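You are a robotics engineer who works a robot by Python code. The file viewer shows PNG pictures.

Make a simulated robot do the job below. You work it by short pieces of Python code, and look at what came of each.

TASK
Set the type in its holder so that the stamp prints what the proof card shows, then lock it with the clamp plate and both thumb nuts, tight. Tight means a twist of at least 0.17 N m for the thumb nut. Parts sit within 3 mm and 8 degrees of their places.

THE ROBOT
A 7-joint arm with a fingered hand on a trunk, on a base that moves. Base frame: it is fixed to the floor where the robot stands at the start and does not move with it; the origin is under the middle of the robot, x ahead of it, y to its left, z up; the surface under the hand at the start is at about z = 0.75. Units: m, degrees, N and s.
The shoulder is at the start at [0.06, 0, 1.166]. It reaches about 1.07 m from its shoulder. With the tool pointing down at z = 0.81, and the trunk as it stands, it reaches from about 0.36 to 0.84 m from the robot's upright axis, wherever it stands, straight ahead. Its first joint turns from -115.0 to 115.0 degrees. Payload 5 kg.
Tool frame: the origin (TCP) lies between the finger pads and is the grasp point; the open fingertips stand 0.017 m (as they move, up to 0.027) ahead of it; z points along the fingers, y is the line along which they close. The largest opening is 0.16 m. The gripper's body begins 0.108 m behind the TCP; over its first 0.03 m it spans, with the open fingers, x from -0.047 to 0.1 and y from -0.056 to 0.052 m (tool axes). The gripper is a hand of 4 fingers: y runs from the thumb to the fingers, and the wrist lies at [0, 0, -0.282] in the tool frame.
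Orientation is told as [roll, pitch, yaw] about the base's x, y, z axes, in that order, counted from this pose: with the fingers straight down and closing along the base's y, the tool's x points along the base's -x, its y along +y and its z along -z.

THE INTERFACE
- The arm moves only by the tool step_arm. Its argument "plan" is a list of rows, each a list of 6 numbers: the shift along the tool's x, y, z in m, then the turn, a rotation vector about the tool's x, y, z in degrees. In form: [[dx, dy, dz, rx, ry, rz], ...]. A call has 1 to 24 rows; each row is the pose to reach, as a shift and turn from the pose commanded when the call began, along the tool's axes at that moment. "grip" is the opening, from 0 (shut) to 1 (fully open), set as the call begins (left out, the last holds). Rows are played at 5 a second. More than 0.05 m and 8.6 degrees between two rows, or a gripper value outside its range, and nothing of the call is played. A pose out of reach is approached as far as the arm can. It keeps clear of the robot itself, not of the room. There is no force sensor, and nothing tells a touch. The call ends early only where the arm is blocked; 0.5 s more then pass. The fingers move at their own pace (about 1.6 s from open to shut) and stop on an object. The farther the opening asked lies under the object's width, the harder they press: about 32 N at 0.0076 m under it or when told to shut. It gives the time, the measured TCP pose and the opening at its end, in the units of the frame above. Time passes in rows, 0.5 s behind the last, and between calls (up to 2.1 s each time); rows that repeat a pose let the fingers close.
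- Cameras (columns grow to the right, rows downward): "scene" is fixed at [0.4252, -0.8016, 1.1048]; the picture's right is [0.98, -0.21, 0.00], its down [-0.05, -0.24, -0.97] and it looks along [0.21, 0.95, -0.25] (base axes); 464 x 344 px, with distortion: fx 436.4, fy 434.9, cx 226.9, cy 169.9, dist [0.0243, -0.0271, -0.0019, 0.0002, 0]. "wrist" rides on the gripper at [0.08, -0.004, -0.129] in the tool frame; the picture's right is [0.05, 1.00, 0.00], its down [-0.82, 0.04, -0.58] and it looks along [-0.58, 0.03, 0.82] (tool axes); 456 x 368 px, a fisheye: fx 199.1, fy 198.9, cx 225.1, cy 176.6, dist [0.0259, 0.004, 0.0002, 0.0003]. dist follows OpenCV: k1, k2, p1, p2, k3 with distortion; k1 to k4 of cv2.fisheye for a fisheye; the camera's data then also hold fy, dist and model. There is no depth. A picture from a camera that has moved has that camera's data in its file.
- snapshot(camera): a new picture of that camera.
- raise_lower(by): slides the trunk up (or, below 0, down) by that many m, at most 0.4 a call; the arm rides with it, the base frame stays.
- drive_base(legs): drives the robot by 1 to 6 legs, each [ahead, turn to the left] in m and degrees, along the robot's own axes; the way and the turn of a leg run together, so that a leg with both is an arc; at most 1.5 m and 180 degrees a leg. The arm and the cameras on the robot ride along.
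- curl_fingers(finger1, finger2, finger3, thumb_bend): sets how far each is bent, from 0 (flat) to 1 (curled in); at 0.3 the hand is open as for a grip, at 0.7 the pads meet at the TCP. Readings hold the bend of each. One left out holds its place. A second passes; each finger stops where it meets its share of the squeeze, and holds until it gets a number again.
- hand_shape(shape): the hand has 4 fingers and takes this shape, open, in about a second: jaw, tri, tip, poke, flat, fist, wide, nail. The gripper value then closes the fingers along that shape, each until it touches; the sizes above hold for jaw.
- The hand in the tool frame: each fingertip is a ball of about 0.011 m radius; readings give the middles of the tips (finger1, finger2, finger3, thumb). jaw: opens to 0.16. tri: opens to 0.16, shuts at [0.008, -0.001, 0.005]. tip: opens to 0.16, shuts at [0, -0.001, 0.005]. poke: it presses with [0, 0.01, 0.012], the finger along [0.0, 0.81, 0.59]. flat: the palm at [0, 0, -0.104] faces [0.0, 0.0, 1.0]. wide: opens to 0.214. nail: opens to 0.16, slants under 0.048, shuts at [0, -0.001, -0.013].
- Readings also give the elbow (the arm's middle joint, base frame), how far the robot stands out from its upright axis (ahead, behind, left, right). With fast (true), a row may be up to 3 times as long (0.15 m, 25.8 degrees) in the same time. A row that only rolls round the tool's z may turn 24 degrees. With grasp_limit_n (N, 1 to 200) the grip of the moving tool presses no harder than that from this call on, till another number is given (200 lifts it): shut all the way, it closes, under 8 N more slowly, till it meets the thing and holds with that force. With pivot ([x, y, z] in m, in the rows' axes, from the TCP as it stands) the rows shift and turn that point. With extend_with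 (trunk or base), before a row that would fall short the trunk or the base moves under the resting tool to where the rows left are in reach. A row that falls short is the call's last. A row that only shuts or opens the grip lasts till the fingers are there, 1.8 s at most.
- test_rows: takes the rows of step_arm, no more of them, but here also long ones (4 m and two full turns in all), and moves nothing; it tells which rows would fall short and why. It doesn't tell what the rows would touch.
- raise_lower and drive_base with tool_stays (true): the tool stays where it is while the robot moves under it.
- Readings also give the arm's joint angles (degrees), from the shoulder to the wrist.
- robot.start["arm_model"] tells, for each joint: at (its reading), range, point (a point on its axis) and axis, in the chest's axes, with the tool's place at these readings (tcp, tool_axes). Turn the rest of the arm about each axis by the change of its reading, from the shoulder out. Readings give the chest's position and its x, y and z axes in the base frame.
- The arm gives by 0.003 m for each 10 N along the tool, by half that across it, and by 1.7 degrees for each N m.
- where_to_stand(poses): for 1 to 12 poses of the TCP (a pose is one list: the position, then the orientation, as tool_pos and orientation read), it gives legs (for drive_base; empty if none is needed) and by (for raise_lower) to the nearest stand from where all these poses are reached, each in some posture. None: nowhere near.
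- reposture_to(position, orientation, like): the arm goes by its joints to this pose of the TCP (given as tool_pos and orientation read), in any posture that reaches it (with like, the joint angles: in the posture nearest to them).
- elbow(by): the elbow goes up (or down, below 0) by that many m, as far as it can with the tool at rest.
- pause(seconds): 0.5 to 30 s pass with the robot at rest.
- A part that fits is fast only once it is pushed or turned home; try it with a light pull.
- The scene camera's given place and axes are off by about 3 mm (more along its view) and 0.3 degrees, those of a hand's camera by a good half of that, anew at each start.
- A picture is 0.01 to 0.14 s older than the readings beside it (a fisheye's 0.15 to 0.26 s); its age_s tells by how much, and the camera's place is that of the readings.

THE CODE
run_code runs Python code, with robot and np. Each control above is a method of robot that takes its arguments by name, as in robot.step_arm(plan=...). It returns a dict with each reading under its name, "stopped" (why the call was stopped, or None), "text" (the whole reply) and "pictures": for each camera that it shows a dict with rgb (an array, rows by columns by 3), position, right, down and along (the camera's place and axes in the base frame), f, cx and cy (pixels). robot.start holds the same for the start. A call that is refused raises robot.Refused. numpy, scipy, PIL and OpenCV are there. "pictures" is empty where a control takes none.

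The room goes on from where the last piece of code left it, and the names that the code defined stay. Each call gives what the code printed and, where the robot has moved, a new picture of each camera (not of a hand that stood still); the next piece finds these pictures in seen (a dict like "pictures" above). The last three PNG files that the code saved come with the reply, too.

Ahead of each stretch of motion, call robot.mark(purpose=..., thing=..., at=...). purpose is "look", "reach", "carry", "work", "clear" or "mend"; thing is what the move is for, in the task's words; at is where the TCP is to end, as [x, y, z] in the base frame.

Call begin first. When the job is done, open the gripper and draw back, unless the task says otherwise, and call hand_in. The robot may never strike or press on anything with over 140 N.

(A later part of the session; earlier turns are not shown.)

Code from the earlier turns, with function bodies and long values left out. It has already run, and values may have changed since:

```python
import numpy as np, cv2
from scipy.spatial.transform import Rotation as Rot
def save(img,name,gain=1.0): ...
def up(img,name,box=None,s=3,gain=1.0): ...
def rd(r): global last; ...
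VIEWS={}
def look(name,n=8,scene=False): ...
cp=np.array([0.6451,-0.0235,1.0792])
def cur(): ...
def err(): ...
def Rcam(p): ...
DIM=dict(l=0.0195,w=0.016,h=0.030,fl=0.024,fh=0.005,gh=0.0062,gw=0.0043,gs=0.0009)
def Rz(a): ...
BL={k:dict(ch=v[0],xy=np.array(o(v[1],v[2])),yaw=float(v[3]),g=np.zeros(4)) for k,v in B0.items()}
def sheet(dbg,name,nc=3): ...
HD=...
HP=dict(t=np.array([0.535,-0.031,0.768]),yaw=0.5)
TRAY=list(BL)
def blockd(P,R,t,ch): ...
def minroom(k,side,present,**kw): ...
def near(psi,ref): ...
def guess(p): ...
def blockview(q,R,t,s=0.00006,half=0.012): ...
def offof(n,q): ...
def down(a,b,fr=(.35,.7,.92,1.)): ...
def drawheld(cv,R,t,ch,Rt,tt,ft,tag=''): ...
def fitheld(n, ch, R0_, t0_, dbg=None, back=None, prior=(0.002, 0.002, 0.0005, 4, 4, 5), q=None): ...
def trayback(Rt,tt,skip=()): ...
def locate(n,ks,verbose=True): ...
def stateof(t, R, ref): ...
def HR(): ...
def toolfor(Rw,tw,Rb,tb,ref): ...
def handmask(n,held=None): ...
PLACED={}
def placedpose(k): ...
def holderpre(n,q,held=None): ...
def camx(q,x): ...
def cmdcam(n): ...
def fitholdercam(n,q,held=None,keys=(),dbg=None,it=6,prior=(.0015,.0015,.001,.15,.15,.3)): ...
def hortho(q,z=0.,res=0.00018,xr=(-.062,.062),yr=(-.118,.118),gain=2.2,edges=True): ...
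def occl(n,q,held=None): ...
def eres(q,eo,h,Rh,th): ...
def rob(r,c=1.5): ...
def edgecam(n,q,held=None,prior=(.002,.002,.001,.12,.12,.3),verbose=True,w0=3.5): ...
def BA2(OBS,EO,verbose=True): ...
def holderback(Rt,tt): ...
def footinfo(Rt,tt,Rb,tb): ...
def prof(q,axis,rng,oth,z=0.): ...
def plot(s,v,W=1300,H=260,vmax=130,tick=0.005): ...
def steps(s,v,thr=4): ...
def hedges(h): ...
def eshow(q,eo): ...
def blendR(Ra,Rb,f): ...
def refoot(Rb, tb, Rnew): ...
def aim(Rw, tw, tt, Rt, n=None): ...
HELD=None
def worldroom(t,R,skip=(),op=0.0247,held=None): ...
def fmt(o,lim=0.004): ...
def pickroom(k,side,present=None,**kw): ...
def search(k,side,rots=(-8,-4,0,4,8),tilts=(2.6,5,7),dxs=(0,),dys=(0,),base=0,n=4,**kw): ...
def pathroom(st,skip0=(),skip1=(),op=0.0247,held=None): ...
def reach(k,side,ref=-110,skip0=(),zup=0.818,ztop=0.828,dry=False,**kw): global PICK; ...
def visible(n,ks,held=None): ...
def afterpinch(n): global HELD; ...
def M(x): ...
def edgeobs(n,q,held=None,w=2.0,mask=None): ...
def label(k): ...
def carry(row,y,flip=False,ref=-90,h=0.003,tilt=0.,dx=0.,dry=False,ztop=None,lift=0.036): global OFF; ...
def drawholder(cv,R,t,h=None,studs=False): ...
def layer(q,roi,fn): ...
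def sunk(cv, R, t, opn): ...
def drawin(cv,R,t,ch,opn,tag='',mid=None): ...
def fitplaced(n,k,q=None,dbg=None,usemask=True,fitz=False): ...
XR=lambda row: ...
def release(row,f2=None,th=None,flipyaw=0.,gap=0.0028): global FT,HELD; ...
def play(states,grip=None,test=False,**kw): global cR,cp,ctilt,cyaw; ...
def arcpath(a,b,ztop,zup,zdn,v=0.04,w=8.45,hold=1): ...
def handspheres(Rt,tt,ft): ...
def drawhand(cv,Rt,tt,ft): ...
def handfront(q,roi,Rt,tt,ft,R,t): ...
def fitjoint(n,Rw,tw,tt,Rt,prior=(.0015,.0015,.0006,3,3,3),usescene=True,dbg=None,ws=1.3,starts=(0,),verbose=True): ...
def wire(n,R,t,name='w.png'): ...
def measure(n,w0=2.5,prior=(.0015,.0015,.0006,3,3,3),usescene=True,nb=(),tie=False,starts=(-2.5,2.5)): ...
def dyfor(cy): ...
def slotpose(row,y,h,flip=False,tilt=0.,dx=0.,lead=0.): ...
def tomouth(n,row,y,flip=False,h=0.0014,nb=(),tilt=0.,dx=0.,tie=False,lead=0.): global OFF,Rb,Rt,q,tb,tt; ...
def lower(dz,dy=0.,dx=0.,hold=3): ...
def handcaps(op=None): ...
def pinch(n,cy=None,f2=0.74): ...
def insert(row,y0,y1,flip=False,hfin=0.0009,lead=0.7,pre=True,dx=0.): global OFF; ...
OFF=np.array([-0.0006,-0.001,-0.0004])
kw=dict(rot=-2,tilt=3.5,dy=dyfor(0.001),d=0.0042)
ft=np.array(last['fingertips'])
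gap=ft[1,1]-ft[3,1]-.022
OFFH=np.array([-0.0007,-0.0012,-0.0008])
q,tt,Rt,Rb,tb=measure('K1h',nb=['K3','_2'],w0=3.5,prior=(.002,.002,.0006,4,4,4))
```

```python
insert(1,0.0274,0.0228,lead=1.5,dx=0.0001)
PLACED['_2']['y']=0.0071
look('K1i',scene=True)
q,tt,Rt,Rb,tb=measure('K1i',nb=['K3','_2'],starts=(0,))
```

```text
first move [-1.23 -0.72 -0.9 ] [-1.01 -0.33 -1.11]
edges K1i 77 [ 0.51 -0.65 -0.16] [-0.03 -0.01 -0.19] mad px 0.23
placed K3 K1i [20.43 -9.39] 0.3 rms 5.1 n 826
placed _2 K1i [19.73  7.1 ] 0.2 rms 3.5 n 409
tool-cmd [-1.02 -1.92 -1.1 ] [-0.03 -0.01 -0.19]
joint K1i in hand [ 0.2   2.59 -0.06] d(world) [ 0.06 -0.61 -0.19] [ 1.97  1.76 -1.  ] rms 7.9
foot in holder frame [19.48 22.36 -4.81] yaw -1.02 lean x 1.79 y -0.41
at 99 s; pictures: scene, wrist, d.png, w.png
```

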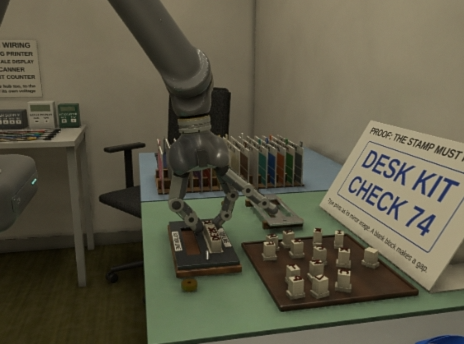

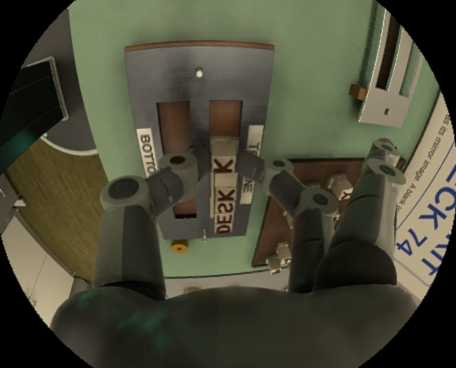

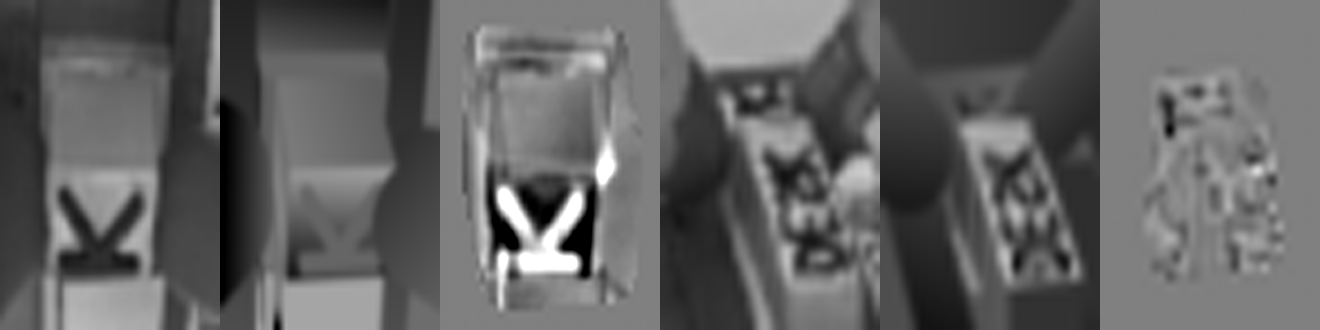

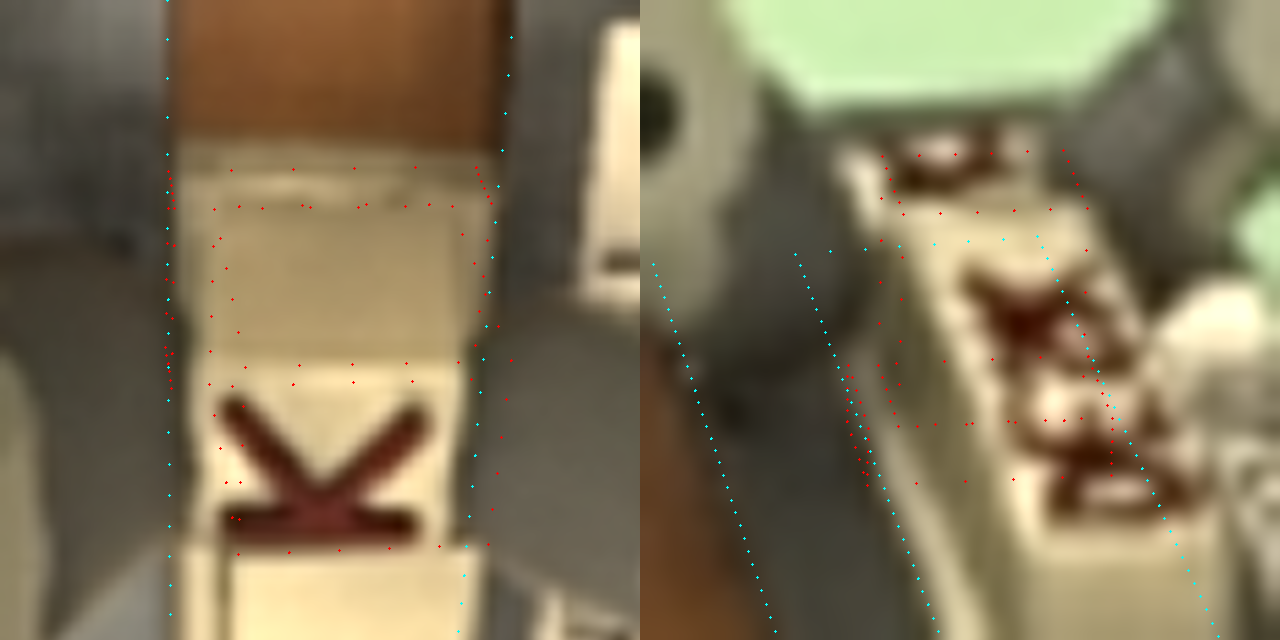

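```python
print(last['fingertips'],last['bend'],err())
def refit(n,cands,prior=(.003,.003,.002,8,8,8)):
    best=None
    for dxx,lx,ly,yw in cands:
        R0_=Rot.from_rotvec([ly,lx,yw],degrees=True).as_matrix()@Rt@HELD['R']; t0_=Rt@HELD['t']+tt+[dxx,0,0]
        dbg=[]; R,t=fitjoint(n,R0_,t0_,tt,Rt,prior,True,dbg); footinfo(Rt,tt,R,t); c=np.abs(dbg[0][:,440:]-128).mean()
        if best is None or c<best[0]: best=(c,R,t,dbg)
    save(np.hstack(best[3]),'d.png'); wire(n,Rt@best[1],Rt@best[2]+tt); return best[1],best[2]
Rb,tb=refit('K1i',[(-.003,-6,2,-3),(-.003,-3,4,-3)])
```

```text
[[0.0299, 0.124, -0.0146], [0.0007, 0.0174, 0.0038], [-0.0304, 0.1249, -0.0149], [-0.0002, -0.0205, 0.0053]] [0.02, 0.68, 0.0, 0.67] (array([-0.63, -1.7 , -0.77]), array([ 0.08, -0.04, -0.27]))
joint K1i in hand [ 0.56 -0.7  -1.43] d(world) [-0.35 -0.11  0.79] [ 2.65 -0.71  3.14] rms 3.4
foot in holder frame [20.11 24.26 -3.62] yaw -0.33 lean x -6.50 y -3.37
joint K1i in hand [ 0.63 -0.75 -1.57] d(world) [-0.41 -0.03  0.92] [0.52 0.79 1.11] rms 3.6
foot in holder frame [17.91 24.14 -3.66] yaw -2.07 lean x -2.12 y -2.98
at 99 s; pictures: d.png, w.png
```

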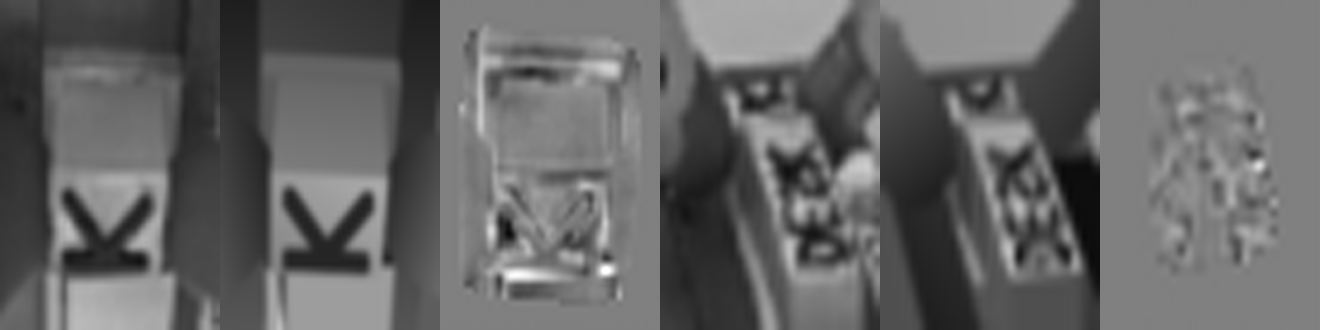

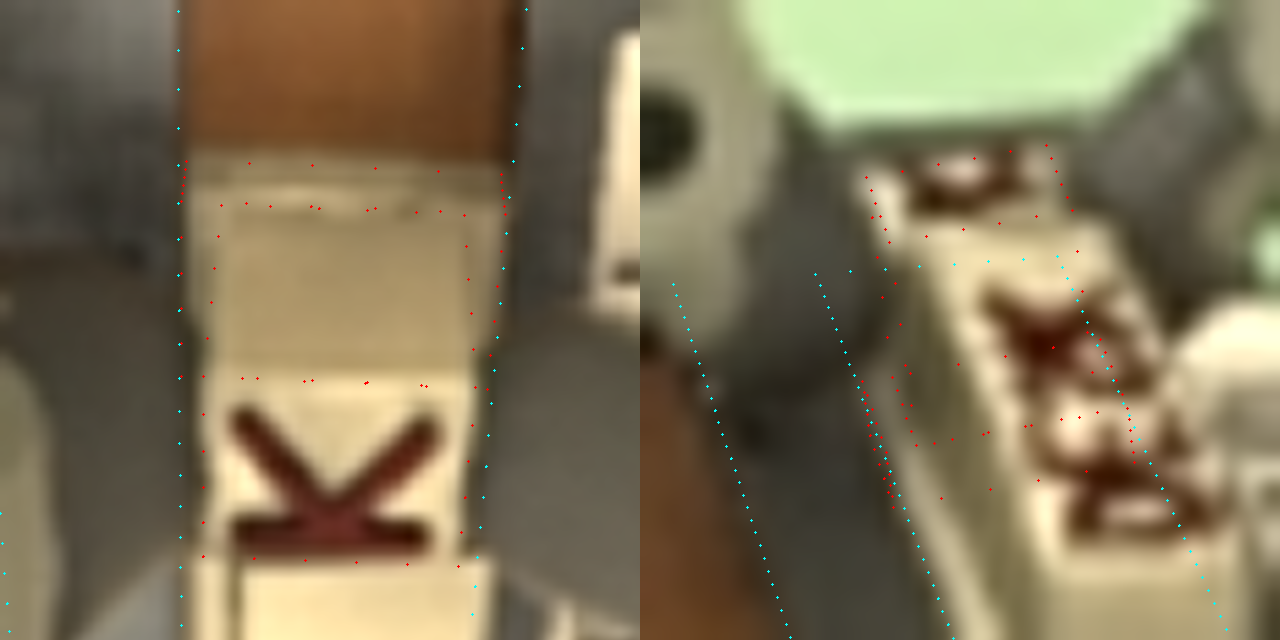

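```python
PLACED['K1']=dict(x=0.020,y=0.0238,yaw=0.)
release(1,f2=0.62,th=0.645)
def checkrow(n,ks,update=True,free=()):
    q,eo=edgecam(n,cmdcam(n),None,prior=(.0015,.0015,.0006,.1,.1,.25)); VIEWS[n]['q']=q; dbg=[]
    for k in ks:
        x=fitplaced(n,k,dbg=dbg,usemask=k not in free)
        if x is not None and update and k in free: PLACED[k].update(x=x[0],y=x[1],yaw=near(0,x[2]))
    sheet(dbg,'d.png'); wire(n,*placedpose(ks[0]))
def near180(a): return 180*round(a/180)
look('K1r',scene=True)
checkrow('K1r',['K1','_2','K3'],update=False,free=('K1',))
```

```text
curl 0.62 0.645 [0.02, 0.62, 0.0, 0.63] [0.0002, 0.0261, 0.0054] [0.0003, -0.0254, 0.004]
edges K1r 78 [ 0.59 -0.68 -0.19] [-0.02 -0.   -0.25] mad px 0.25
placed K1 K1r [20.05 23.91] -1.3 rms 7.3 n 1339
placed _2 K1r [20.01  7.57] -0.8 rms 7.4 n 1158
placed K3 K1r [20.48 -9.59] -0.4 rms 7.3 n 1145
at 100 s; pictures: scene, wrist, d.png, w.png
```

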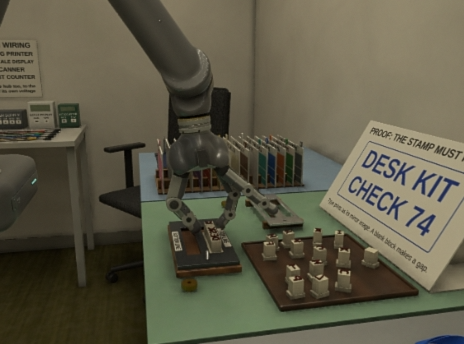

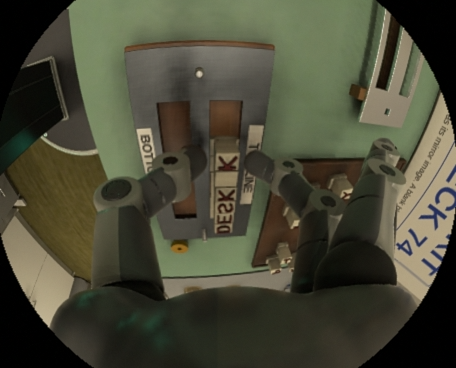

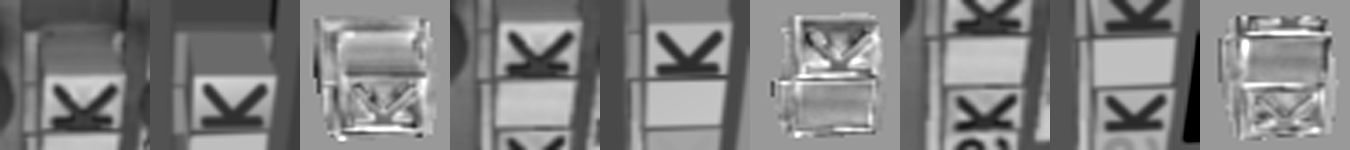

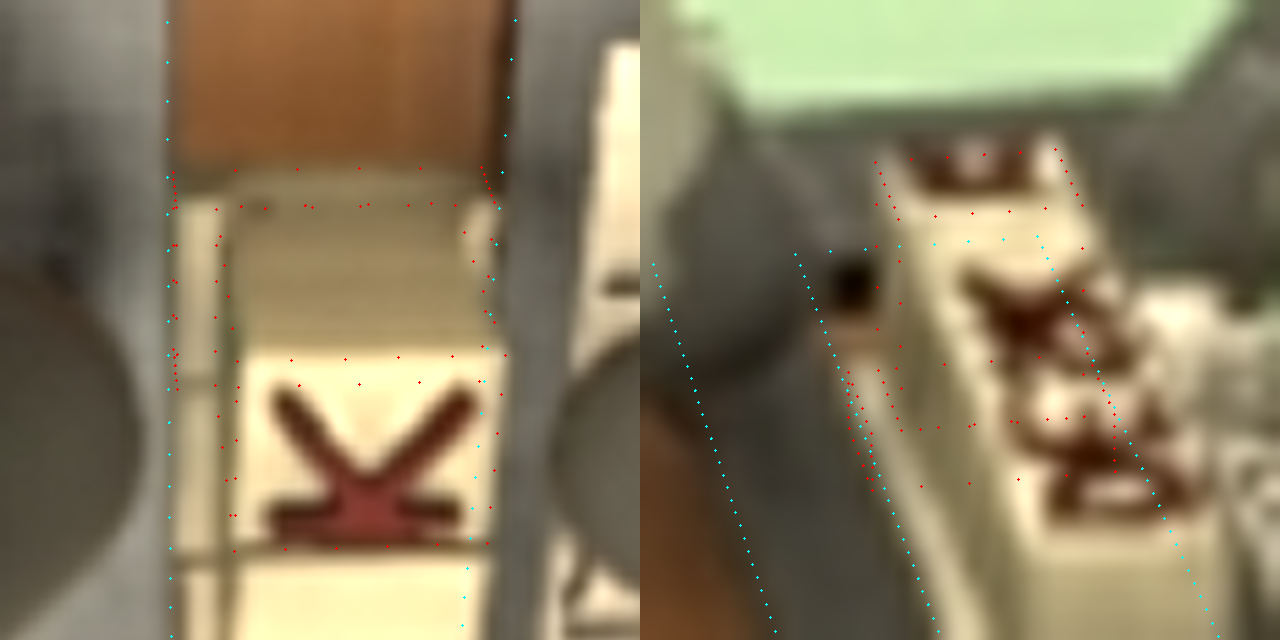

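```python
PLACED['K1'].update(x=0.02005,y=0.0239,yaw=-0.5); PLACED['_2'].update(x=0.0199,y=0.0076,yaw=-0.3); PLACED['K3'].update(y=-0.0091)
OFF=np.array([-0.0006,-0.001,-0.0005])
kw=dict(rot=0,tilt=3.5,dy=dyfor(0.001),d=0.0042); print(pickroom('I',-1,**kw),pickroom('I',1,**kw))
st=reach('I',-1,ref=-200,skip0=('K1',),dry=True,**kw)
```

```text
{} {'card': 0.3}
I psi -206 22 rows; room {}
every row is in reach
fingertips at the last pose, as now bent (base frame): [[0.769, -0.205, 0.806], [0.784, -0.105, 0.78], [0.714, -0.179, 0.807], [0.807, -0.059, 0.779]]
at 100 s; pictures: scene, wrist
```

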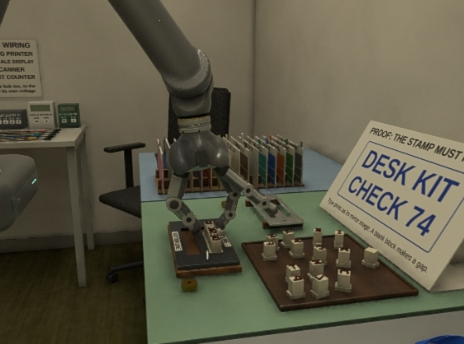

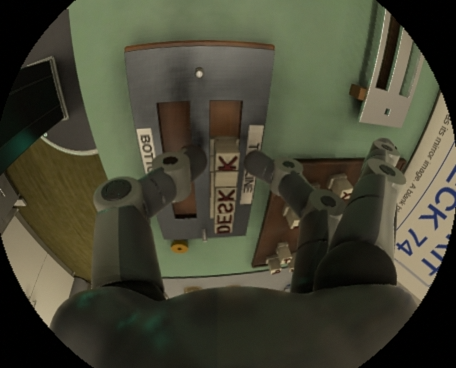

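```python
def settle_held(n,f=0.5):
    # the pinch picture is 0.2 s old: take the sideways place from the fingertip readings, and half of the measured turn
    tt,Rt=VIEWS[n].get('tool',(VIEWS[n]['cmd'][0]+OFF,VIEWS[n]['cmd'][1])); ft=np.array(VIEWS[n]['read']['fingertips'])
    R=blendR(Rt.T@Rz(BL[HELD['k']]['yaw']),HELD['R'],f); t=HELD['t'].copy(); c=(ft[1,1]-.010+ft[3,1]+.012)/2
    t[1]=c+(R[:,2]*.005)[1]; HELD['R'],HELD['t']=R,t
    gap=ft[1,1]-ft[3,1]-.022; print('gap %.1f'%(gap*1e3),np.round(t*1e3,2)); return gap
st=reach('I',-1,ref=-200,skip0=('K1',),**kw); PICK['cy']=0.001
pinch('Ip'); gap=settle_held('Ip'); assert 0.013<gap<0.0176
OFFH=np.array([-0.001,-0.0012,-0.0008])
carry(1,0.045,flip=True,ref=-90,h=0.0022)
look('Ih',scene=True)
q,tt,Rt,Rb,tb=measure('Ih',nb=['K1','_2','K3'],w0=3.5,prior=(.002,.002,.0006,4,4,4))
```

```text
I psi -206 22 rows; room {}
{'t': 104.5, 'stopped': None, 'tool_pos': [0.7961, -0.0813, 0.7852], 'orientation': [3.4, -0.2, 154.0], 'opening': 0.1377, 'bend': [0.02, 0.62, 0.0, 0.64], 'fingertips': [[0.0299, 0.124, -0.0146], [0.0, 0.0274, 0.0056], [-0.0304, 0.1249, -0.0149], [0.0003, -0.0254, 0.004]], 'joint angles': [-16.6, 58.0, -41.3, 68.7, 11.6, 78.6, 69.8]}
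thumb aim 0.674 [0.02, 0.66, 0.0, 0.68] [0.0, 0.0199, 0.005] [0.0002, -0.0187, 0.005]
['_1', 'Y']
Ip tool-cmd [-1.04 -0.96  0.14] [0.05 0.08 0.1 ] px [0.06 0.08]
stood at [0.42 1.11 0.31]
held Ip t [0.28 1.09 0.31] d [-0.13 -0.57  0.01] [-0.08  0.86  0.6 ] rms 4.9
world lean [-0.76  0.47] yaw change -0.54 foot shift [ 0.26 -0.15 -0.01]
gap 16.6 [0.28 1.9  0.31]
I psi -90 [-0.6 -3.4] 26 rows; room {}
{'t': 111.3, 'stopped': None, 'tool_pos': [0.5554, 0.0156, 0.8013], 'orientation': [3.3, -0.4, -90.6], 'opening': 0.1311, 'bend': [0.02, 0.66, 0.0, 0.68], 'fingertips': [[0.0299, 0.124, -0.0146], [-0.0004, 0.0199, 0.0051], [-0.0304, 0.1249, -0.0149], [-0.0001, -0.0178, 0.0053]], 'joint angles': [-18.2, 17.9, -17.3, 125.9, -1.7, 39.5, -14.7]}
edges Ih 65 [-0.46 -0.25 -0.36] [ 0.02  0.   -0.09] mad px 0.26
placed K1 Ih [19.72 23.87] -1.3 rms 7.0 n 391
placed _2 Ih [19.73  7.45] -0.9 rms 6.9 n 783
placed K3 Ih [20.18 -9.58] -0.1 rms 6.2 n 951
tool-cmd [-1.6  -1.42 -1.19] [ 0.02  0.   -0.09]
starts [(30734, [-0.9, -0.3, 0.4]), (30758, [-0.3, -0.3, 0.3])]
joint Ih in hand [0.27 2.14 0.7 ] d(world) [ 0.26 -0.02 -0.37] [-0.89 -0.26  0.44] rms 3.4
foot in holder frame [19.72 44.33  1.44] yaw -179.65 lean x -0.27 y 0.86
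at 111 s; pictures: scene, wrist, d.png, w.png
```

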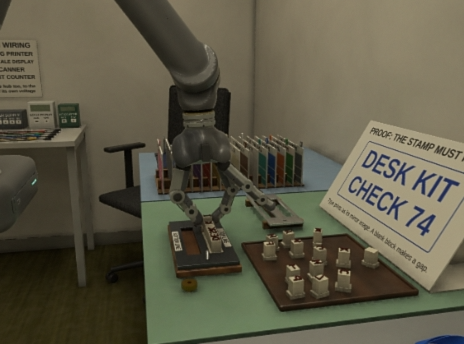

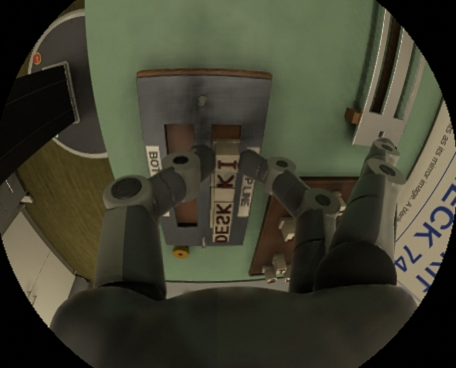

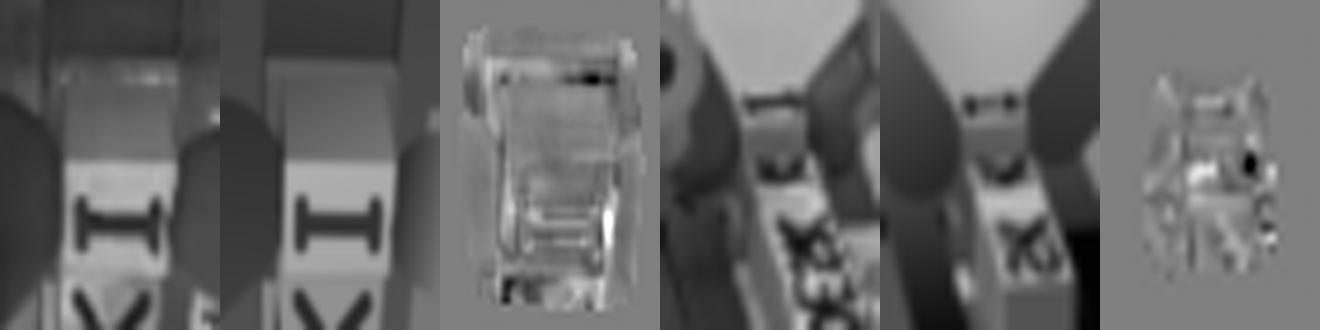

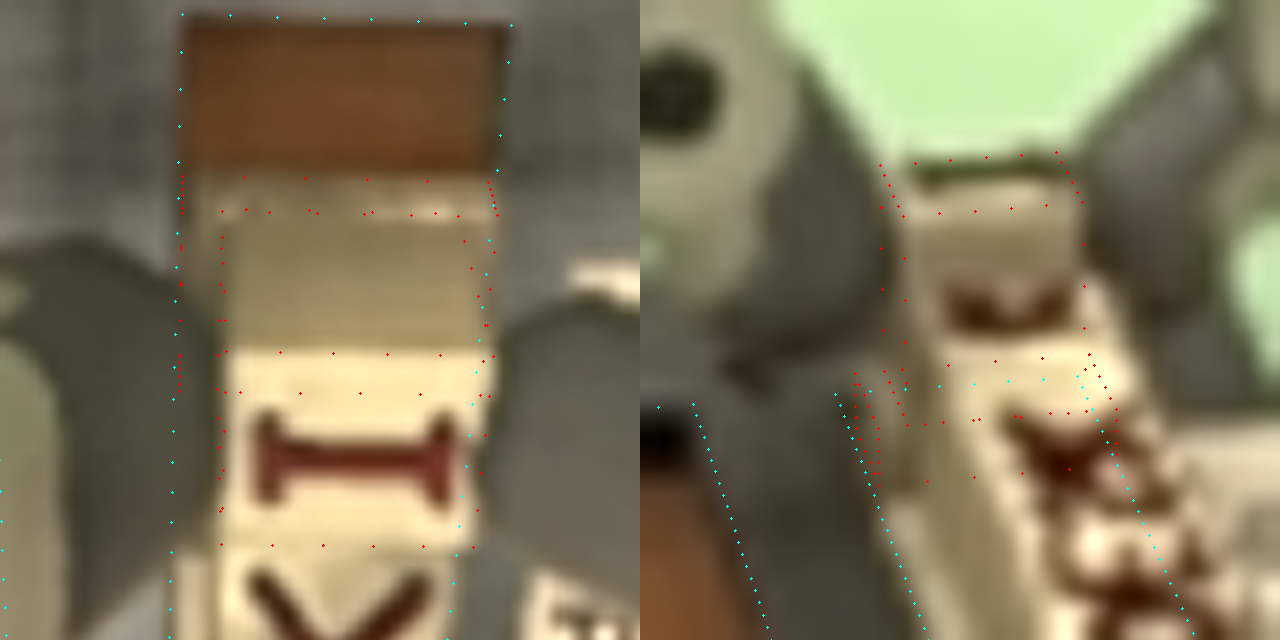

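```python
PLACED['K3']['y']=-0.0093
insert(1,0.0440,0.0389,flip=True,lead=1.5,dx=-0.00012,pre=False)
PLACED['_2']['y']=0.0069; PLACED['K1']['y']=0.0229
look('Ii',scene=True)
q,tt,Rt,Rb,tb=measure('Ii',nb=['K1','_2','K3'],starts=(0,)); print(last['fingertips'][1],last['fingertips'][3])
```

```text
first move [ 0.22 -0.   -2.81] [-0.33 -0.65  0.28]
edges Ii 70 [-0.76 -0.09 -0.23] [0.01 0.01 0.1 ] mad px 0.16
placed K1 Ii [19.85 23.48] -0.7 rms 5.4 n 451
placed _2 Ii [19.86  7.42] -0.7 rms 7.1 n 859
placed K3 Ii [20.28 -9.27] -0.1 rms 6.3 n 1054
tool-cmd [-2.24 -1.47 -1.25] [0.01 0.01 0.1 ]
joint Ii in hand [0.34 2.3  0.52] d(world) [0.15 0.07 0.19] [ 0.96 -0.29 -0.71] rms 3.0
foot in holder frame [19.44 39.39 -4.58] yaw 179.48 lean x -0.26 y 0.54
[-0.0004, 0.0199, 0.0051] [-0.0001, -0.0178, 0.0053]
at 113 s; pictures: scene, wrist, d.png, w.png
```

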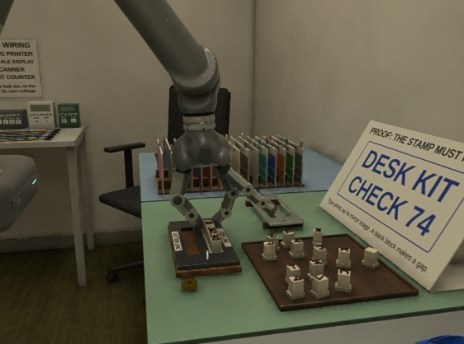

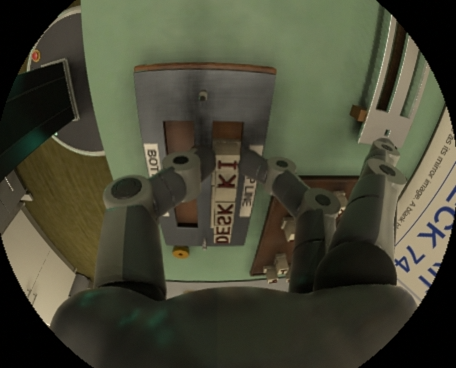

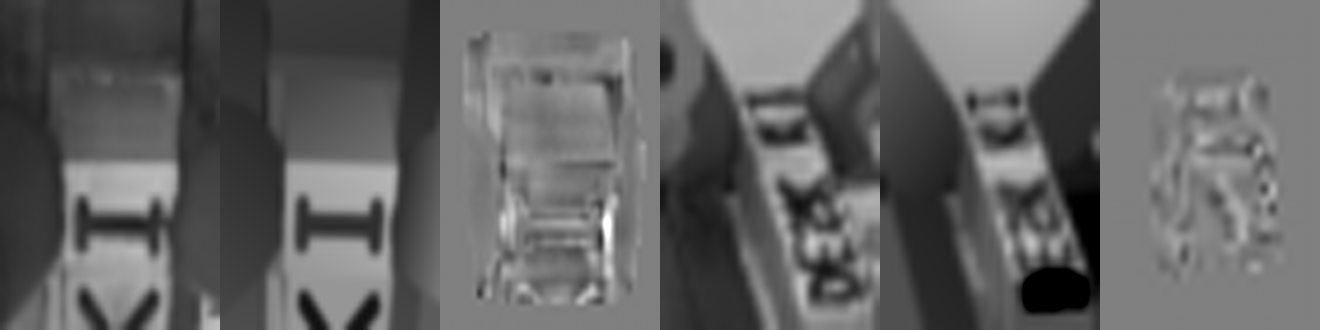

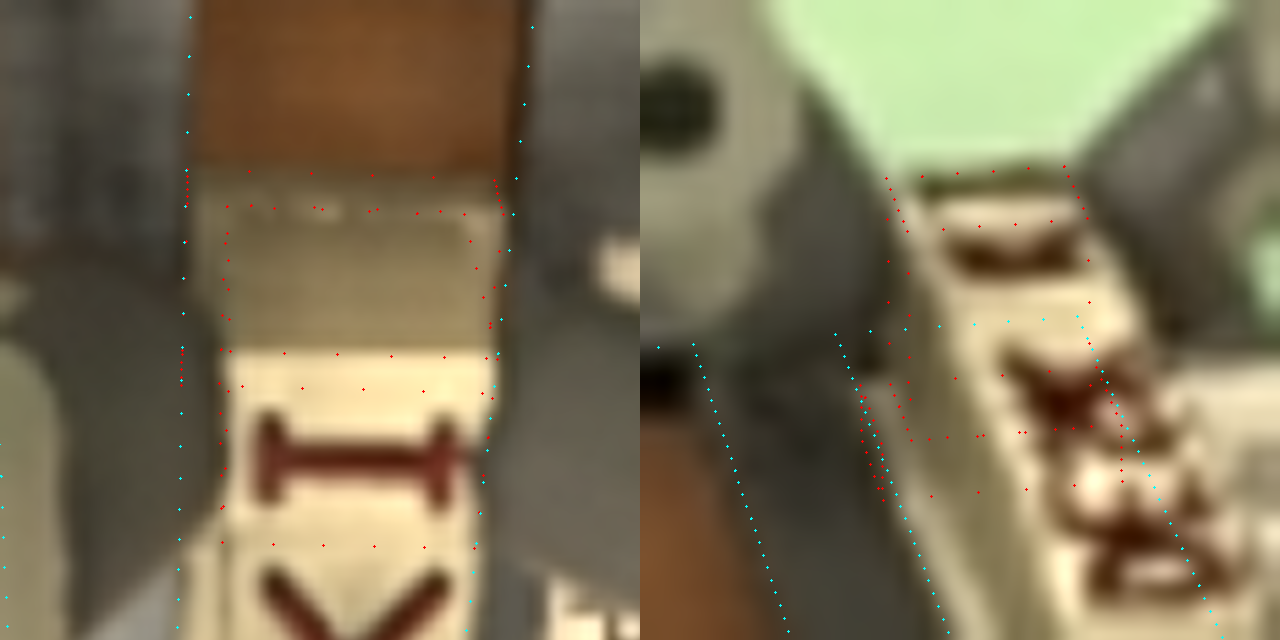

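```python
a=cur(); a[:3]+=HR()@[0.0002,-0.0008,0]; play(np.array([a]))
PLACED['I']=dict(x=0.0197,y=0.0388,yaw=179.7)
release(1,f2=0.63,th=0.65)
look('Ir',scene=True); checkrow('Ir',['I','K1','_2','K3'],update=False,free=('I',))
kw=search('T',1,rots=(0,3,6,9),tilts=(3.5,6),dys=(dyfor(0.001),dyfor(0.002)),d=0.004)
```

```text
curl 0.63 0.65 [0.02, 0.63, 0.0, 0.64] [-0.0005, 0.0243, 0.0046] [-0.0003, -0.0233, 0.004]
edges Ir 73 [-0.26 -0.35 -0.1 ] [-0.02  0.03  0.15] mad px 0.25
placed I Ir [19.86 38.64] 180.1 rms 6.7 n 1267
placed K1 Ir [19.92 22.58] -0.8 rms 7.7 n 1080
placed _2 Ir [19.88  6.87] 0.6 rms 8.0 n 1097
placed K3 Ir [20.26 -9.26] 0.1 rms 7.4 n 1044
   T 1 (np.float64(2.1), {'rot': 9, 'tilt': 3.5, 'dx': 0, 'dy': np.float64(-0.0005000000000000013)}, {'F': 3.0})
   T 1 (np.float64(2.01), {'rot': 9, 'tilt': 6, 'dx': 0, 'dy': np.float64(0.0004999999999999987)}, {'F': 3.0})
   T 1 (np.float64(2.01), {'rot': 9, 'tilt': 6, 'dx': 0, 'dy': np.float64(-0.0005000000000000013)}, {'F': 3.6})
   T 1 (np.float64(1.85), {'rot': 6, 'tilt': 6, 'dx': 0, 'dy': np.float64(-0.0005000000000000013)}, {'F': 2.6})
at 114 s; pictures: scene, wrist, d.png, w.png
```

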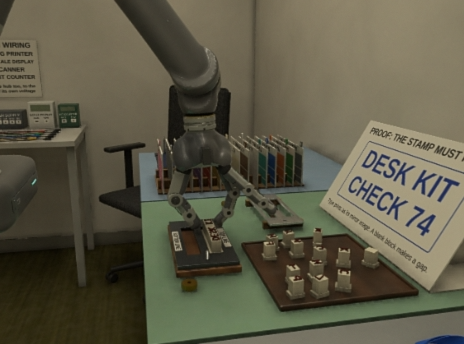

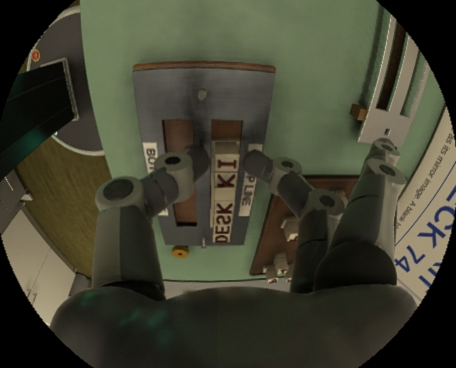

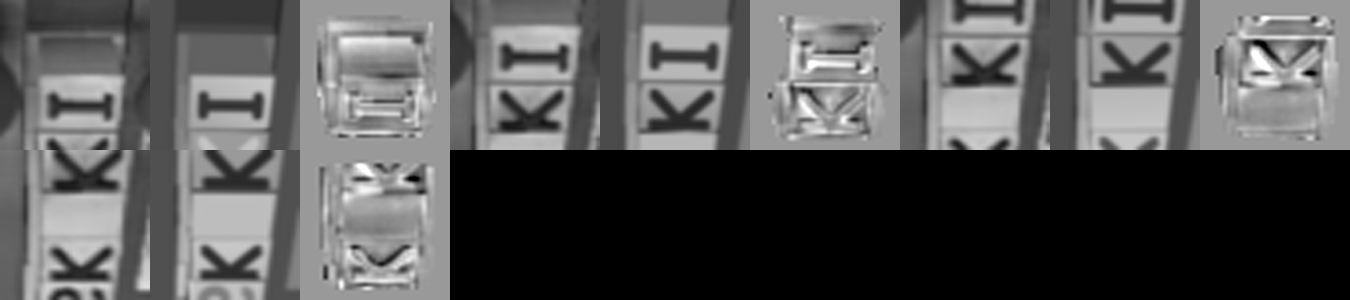

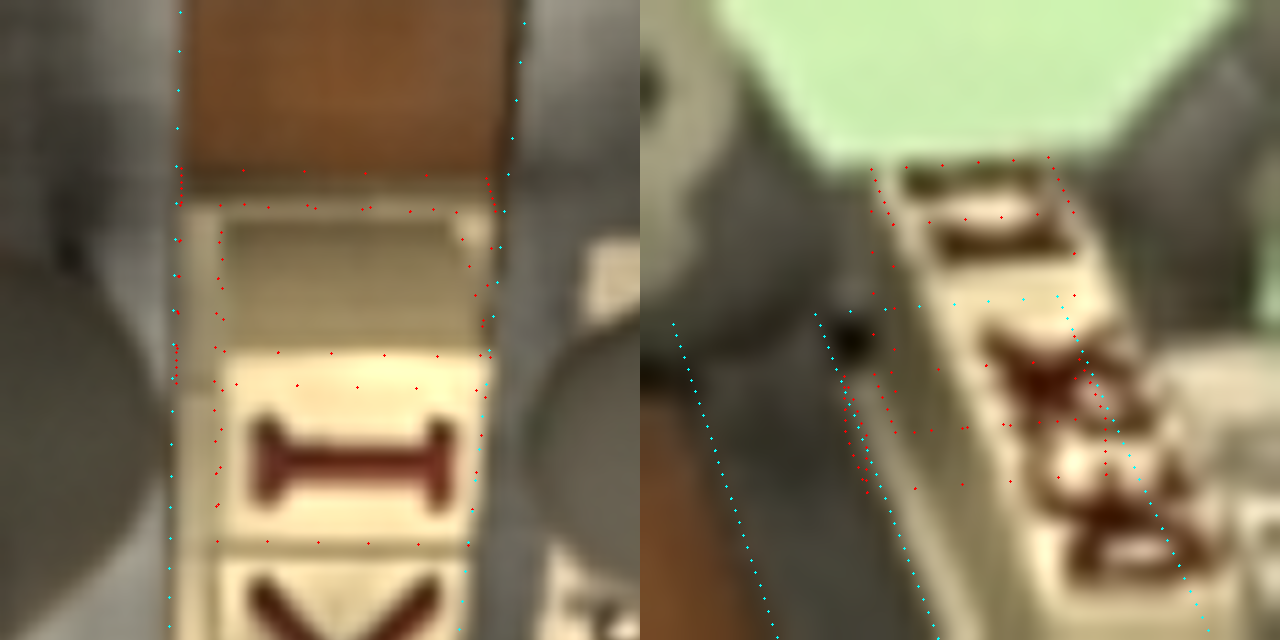

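```python
for k,y in(('I',.0387),('K1',.0227),('_2',.00675),('K3',-.00925),('S',-.0252),('E2',-.0412),('D',-.0572)): PLACED[k]['y']=y
OFF=np.array([-0.0007,-0.001,-0.0003])
kw=dict(rot=7,tilt=5,dy=dyfor(0.002),d=0.004); print(pickroom('T',1,**kw))
st=reach('T',1,ref=0,skip0=('I',),**kw); PICK['cy']=0.0015
pinch('Tp'); gap=settle_held('Tp',0.8); assert 0.013<gap<0.018
OFFH=np.array([-0.0013,-0.0013,-0.001])
carry(1,0.059,ref=-90,h=0.0024)
look('Th',scene=True)
q,tt,Rt,Rb,tb=measure('Th',nb=['I','K1','_2'],w0=3.5,prior=(.002,.002,.0006,4,4,4))
```

```text
{'F': 2.7}
T psi 13 21 rows; room {'F': (2.7, 20)}
{'t': 118.6, 'stopped': None, 'tool_pos': [0.6435, -0.1534, 0.7829], 'orientation': [5.0, 0.1, 12.8], 'opening': 0.1357, 'bend': [0.02, 0.63, 0.0, 0.64], 'fingertips': [[0.0299, 0.124, -0.0146], [0.0001, 0.0247, 0.0054], [-0.0304, 0.1249, -0.0149], [-0.0003, -0.0233, 0.004]], 'joint angles': [19.3, 34.4, 1.0, 100.5, -10.1, 55.9, -139.4]}
thumb aim 0.676 [0.02, 0.71, 0.0, 0.66] [0.0005, 0.0107, 0.0021] [-0.0004, -0.0188, 0.0047]
['P', 'C1']
Tp tool-cmd [-1.44 -0.8  -1.03] [ 0.03  0.02 -0.03] px [0.03 0.02]
stood at [-0.68  2.2  -2.08]
held Tp t [ 0.2  -4.96 -2.07] d [ 0.88 -3.8   0.01] [-0.84 -0.82  2.46] rms 4.4
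world lean [-0.42 -0.94] yaw change -2.52 foot shift [ 0.93 -6.69 -0.63]
gap 7.5 [ 0.2  -2.67 -2.07]
Traceback (most recent call last):
  File "code84", line 6, in <module>
    pinch('Tp'); gap=settle_held('Tp',0.8); assert 0.013<gap<0.018
                                                   ^^^^^^^^^^^^^^^
AssertionError
at 120 s; pictures: scene, wrist, d.png
```

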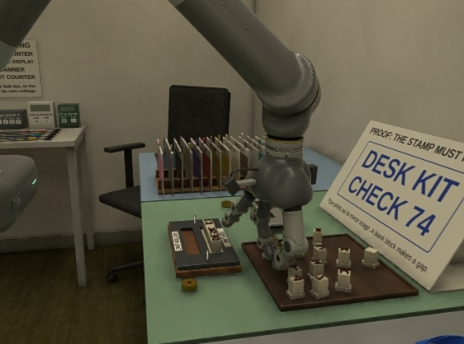

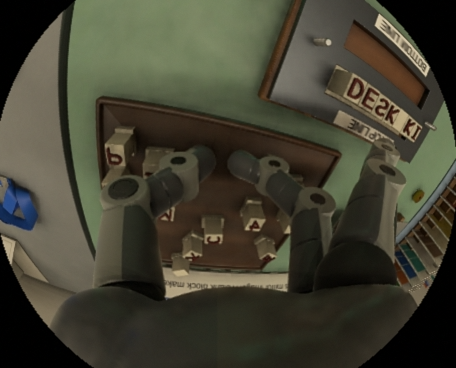

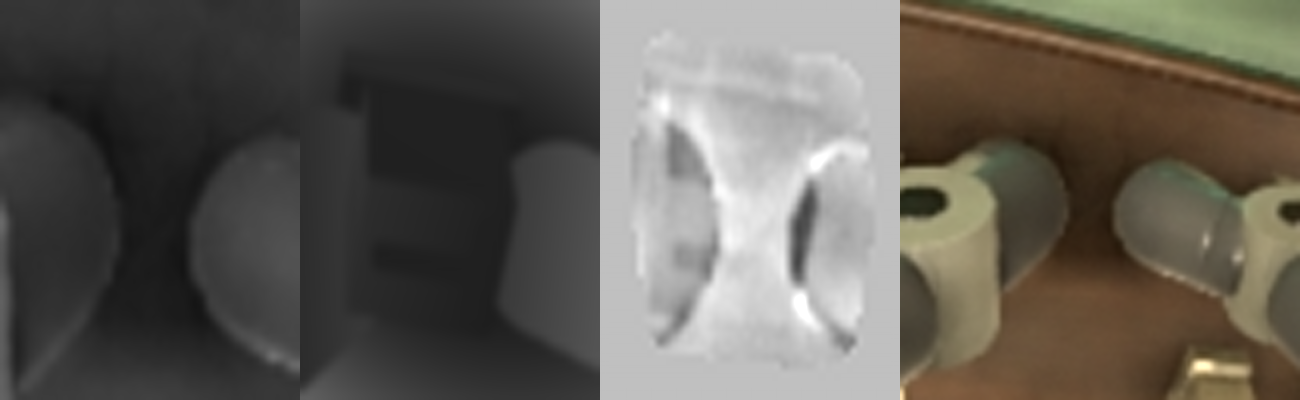

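```python
HELD=None; TRAY.append('T')
look('Tq',scene=True)
names=['_2is','K1hs','K1rs','Ihs','Irs','Tqs']
ims=[cv2.resize(VIEWS[n]['rgb'][222:305,240:400].astype(np.float32),None,fx=4.2,fy=4.2,interpolation=cv2.INTER_CUBIC) for n in names]
save(np.vstack([np.hstack(ims[i:i+2]) for i in(0,2,4)]),'s.png',1.7)
up(VIEWS['Tq']['rgb'],'w.png',(90,90,350,290),5,1.9)
up(VIEWS['K1p']['rgb'],'w2.png',(130,30,430,260),4,1.9)
```

```text
at 120 s; pictures: s.png, w.png, w2.png
```

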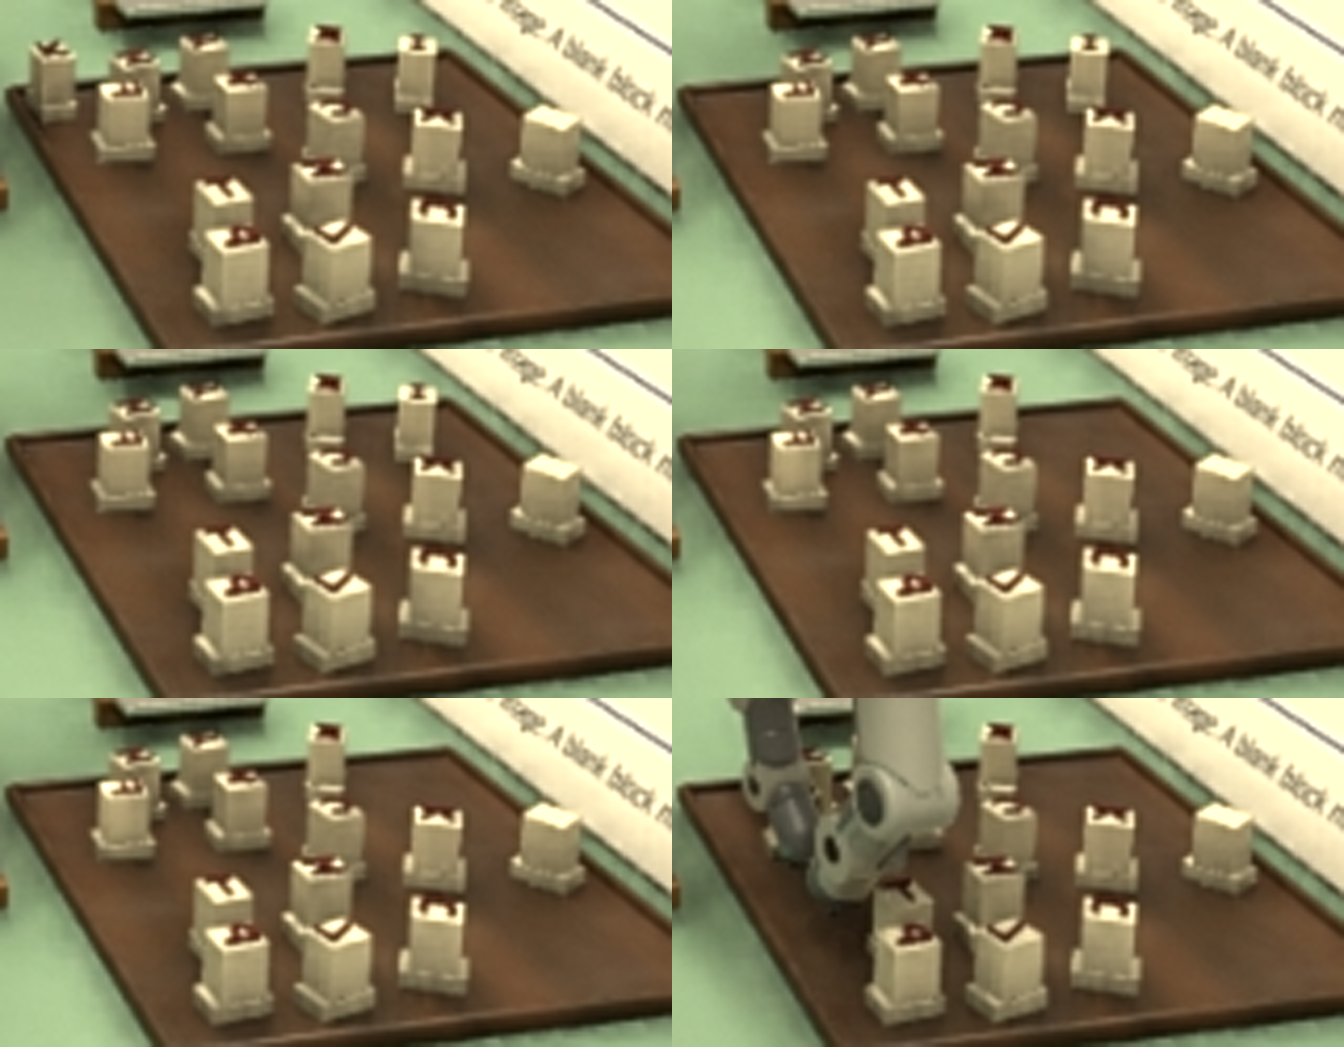

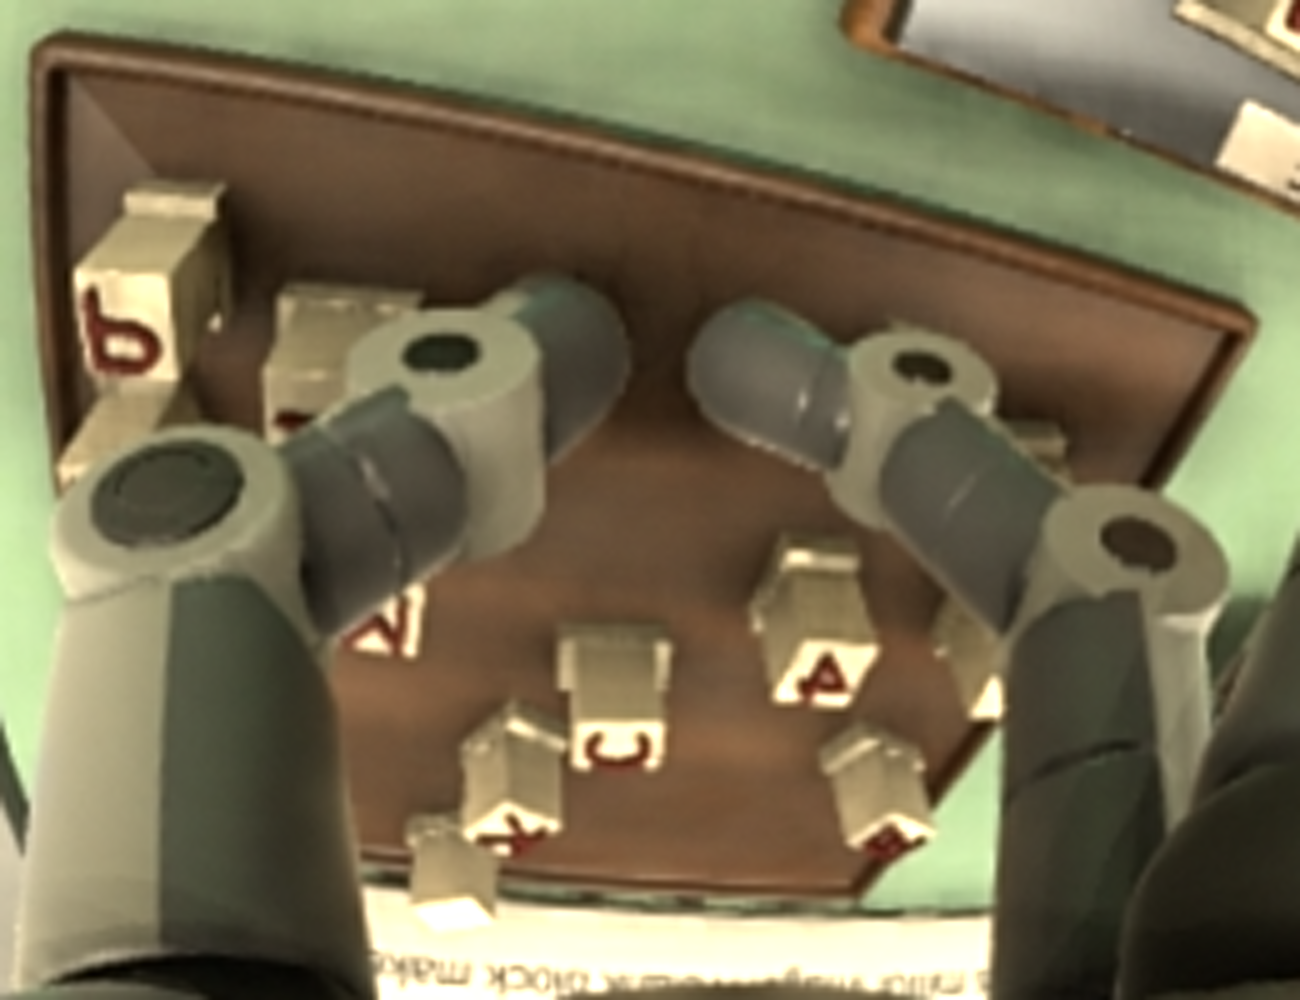

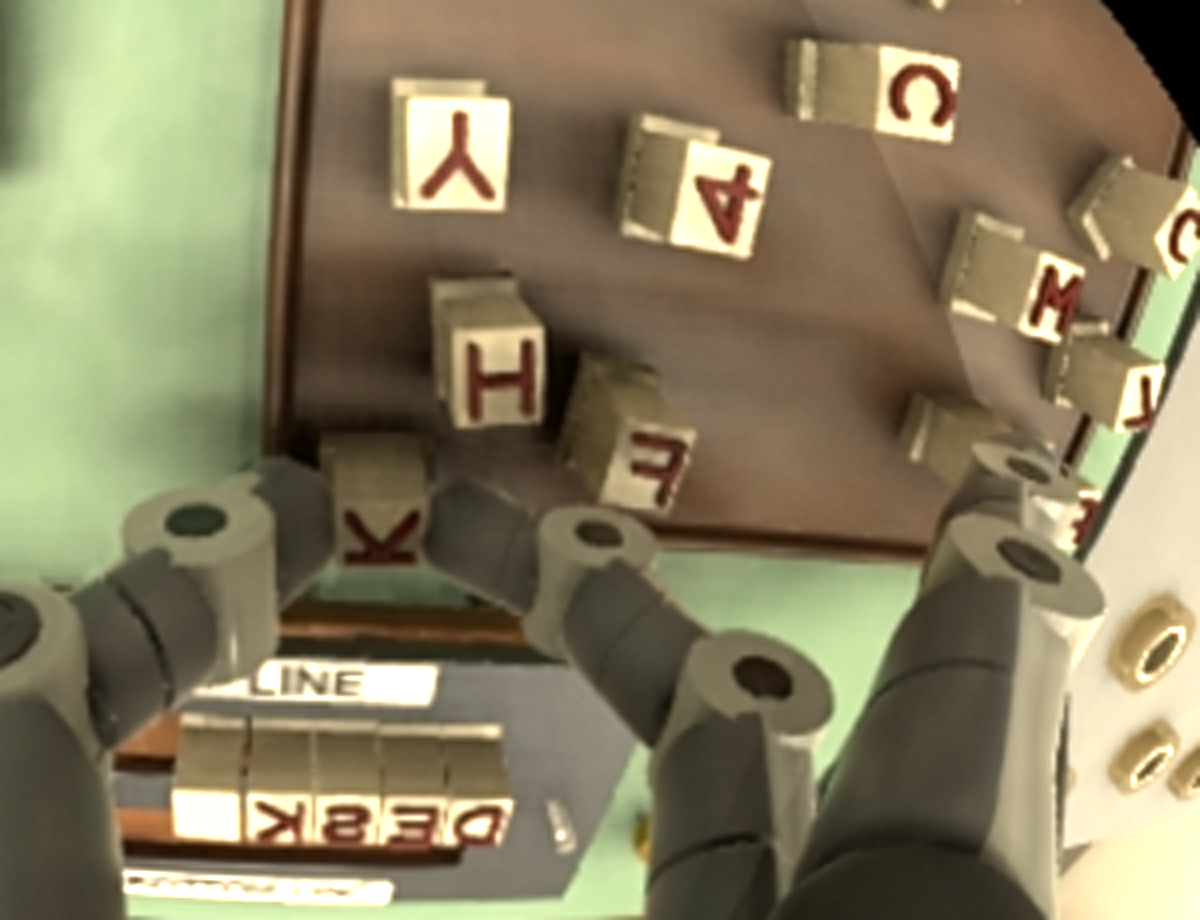

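```python
names=['E2us','Dhs','Drs','K3hs','K3is','_2hs']
ims=[cv2.resize(VIEWS[n]['rgb'][222:305,240:400].astype(np.float32),None,fx=4.2,fy=4.2,interpolation=cv2.INTER_CUBIC) for n in names]
save(np.vstack([np.hstack(ims[i:i+2]) for i in(0,2,4)]),'s.png',1.7)
up(VIEWS['K3p']['rgb'],'w.png',(10,90,250,280),5,2.2)
```

```text
at 120 s; pictures: s.png, w.png
```

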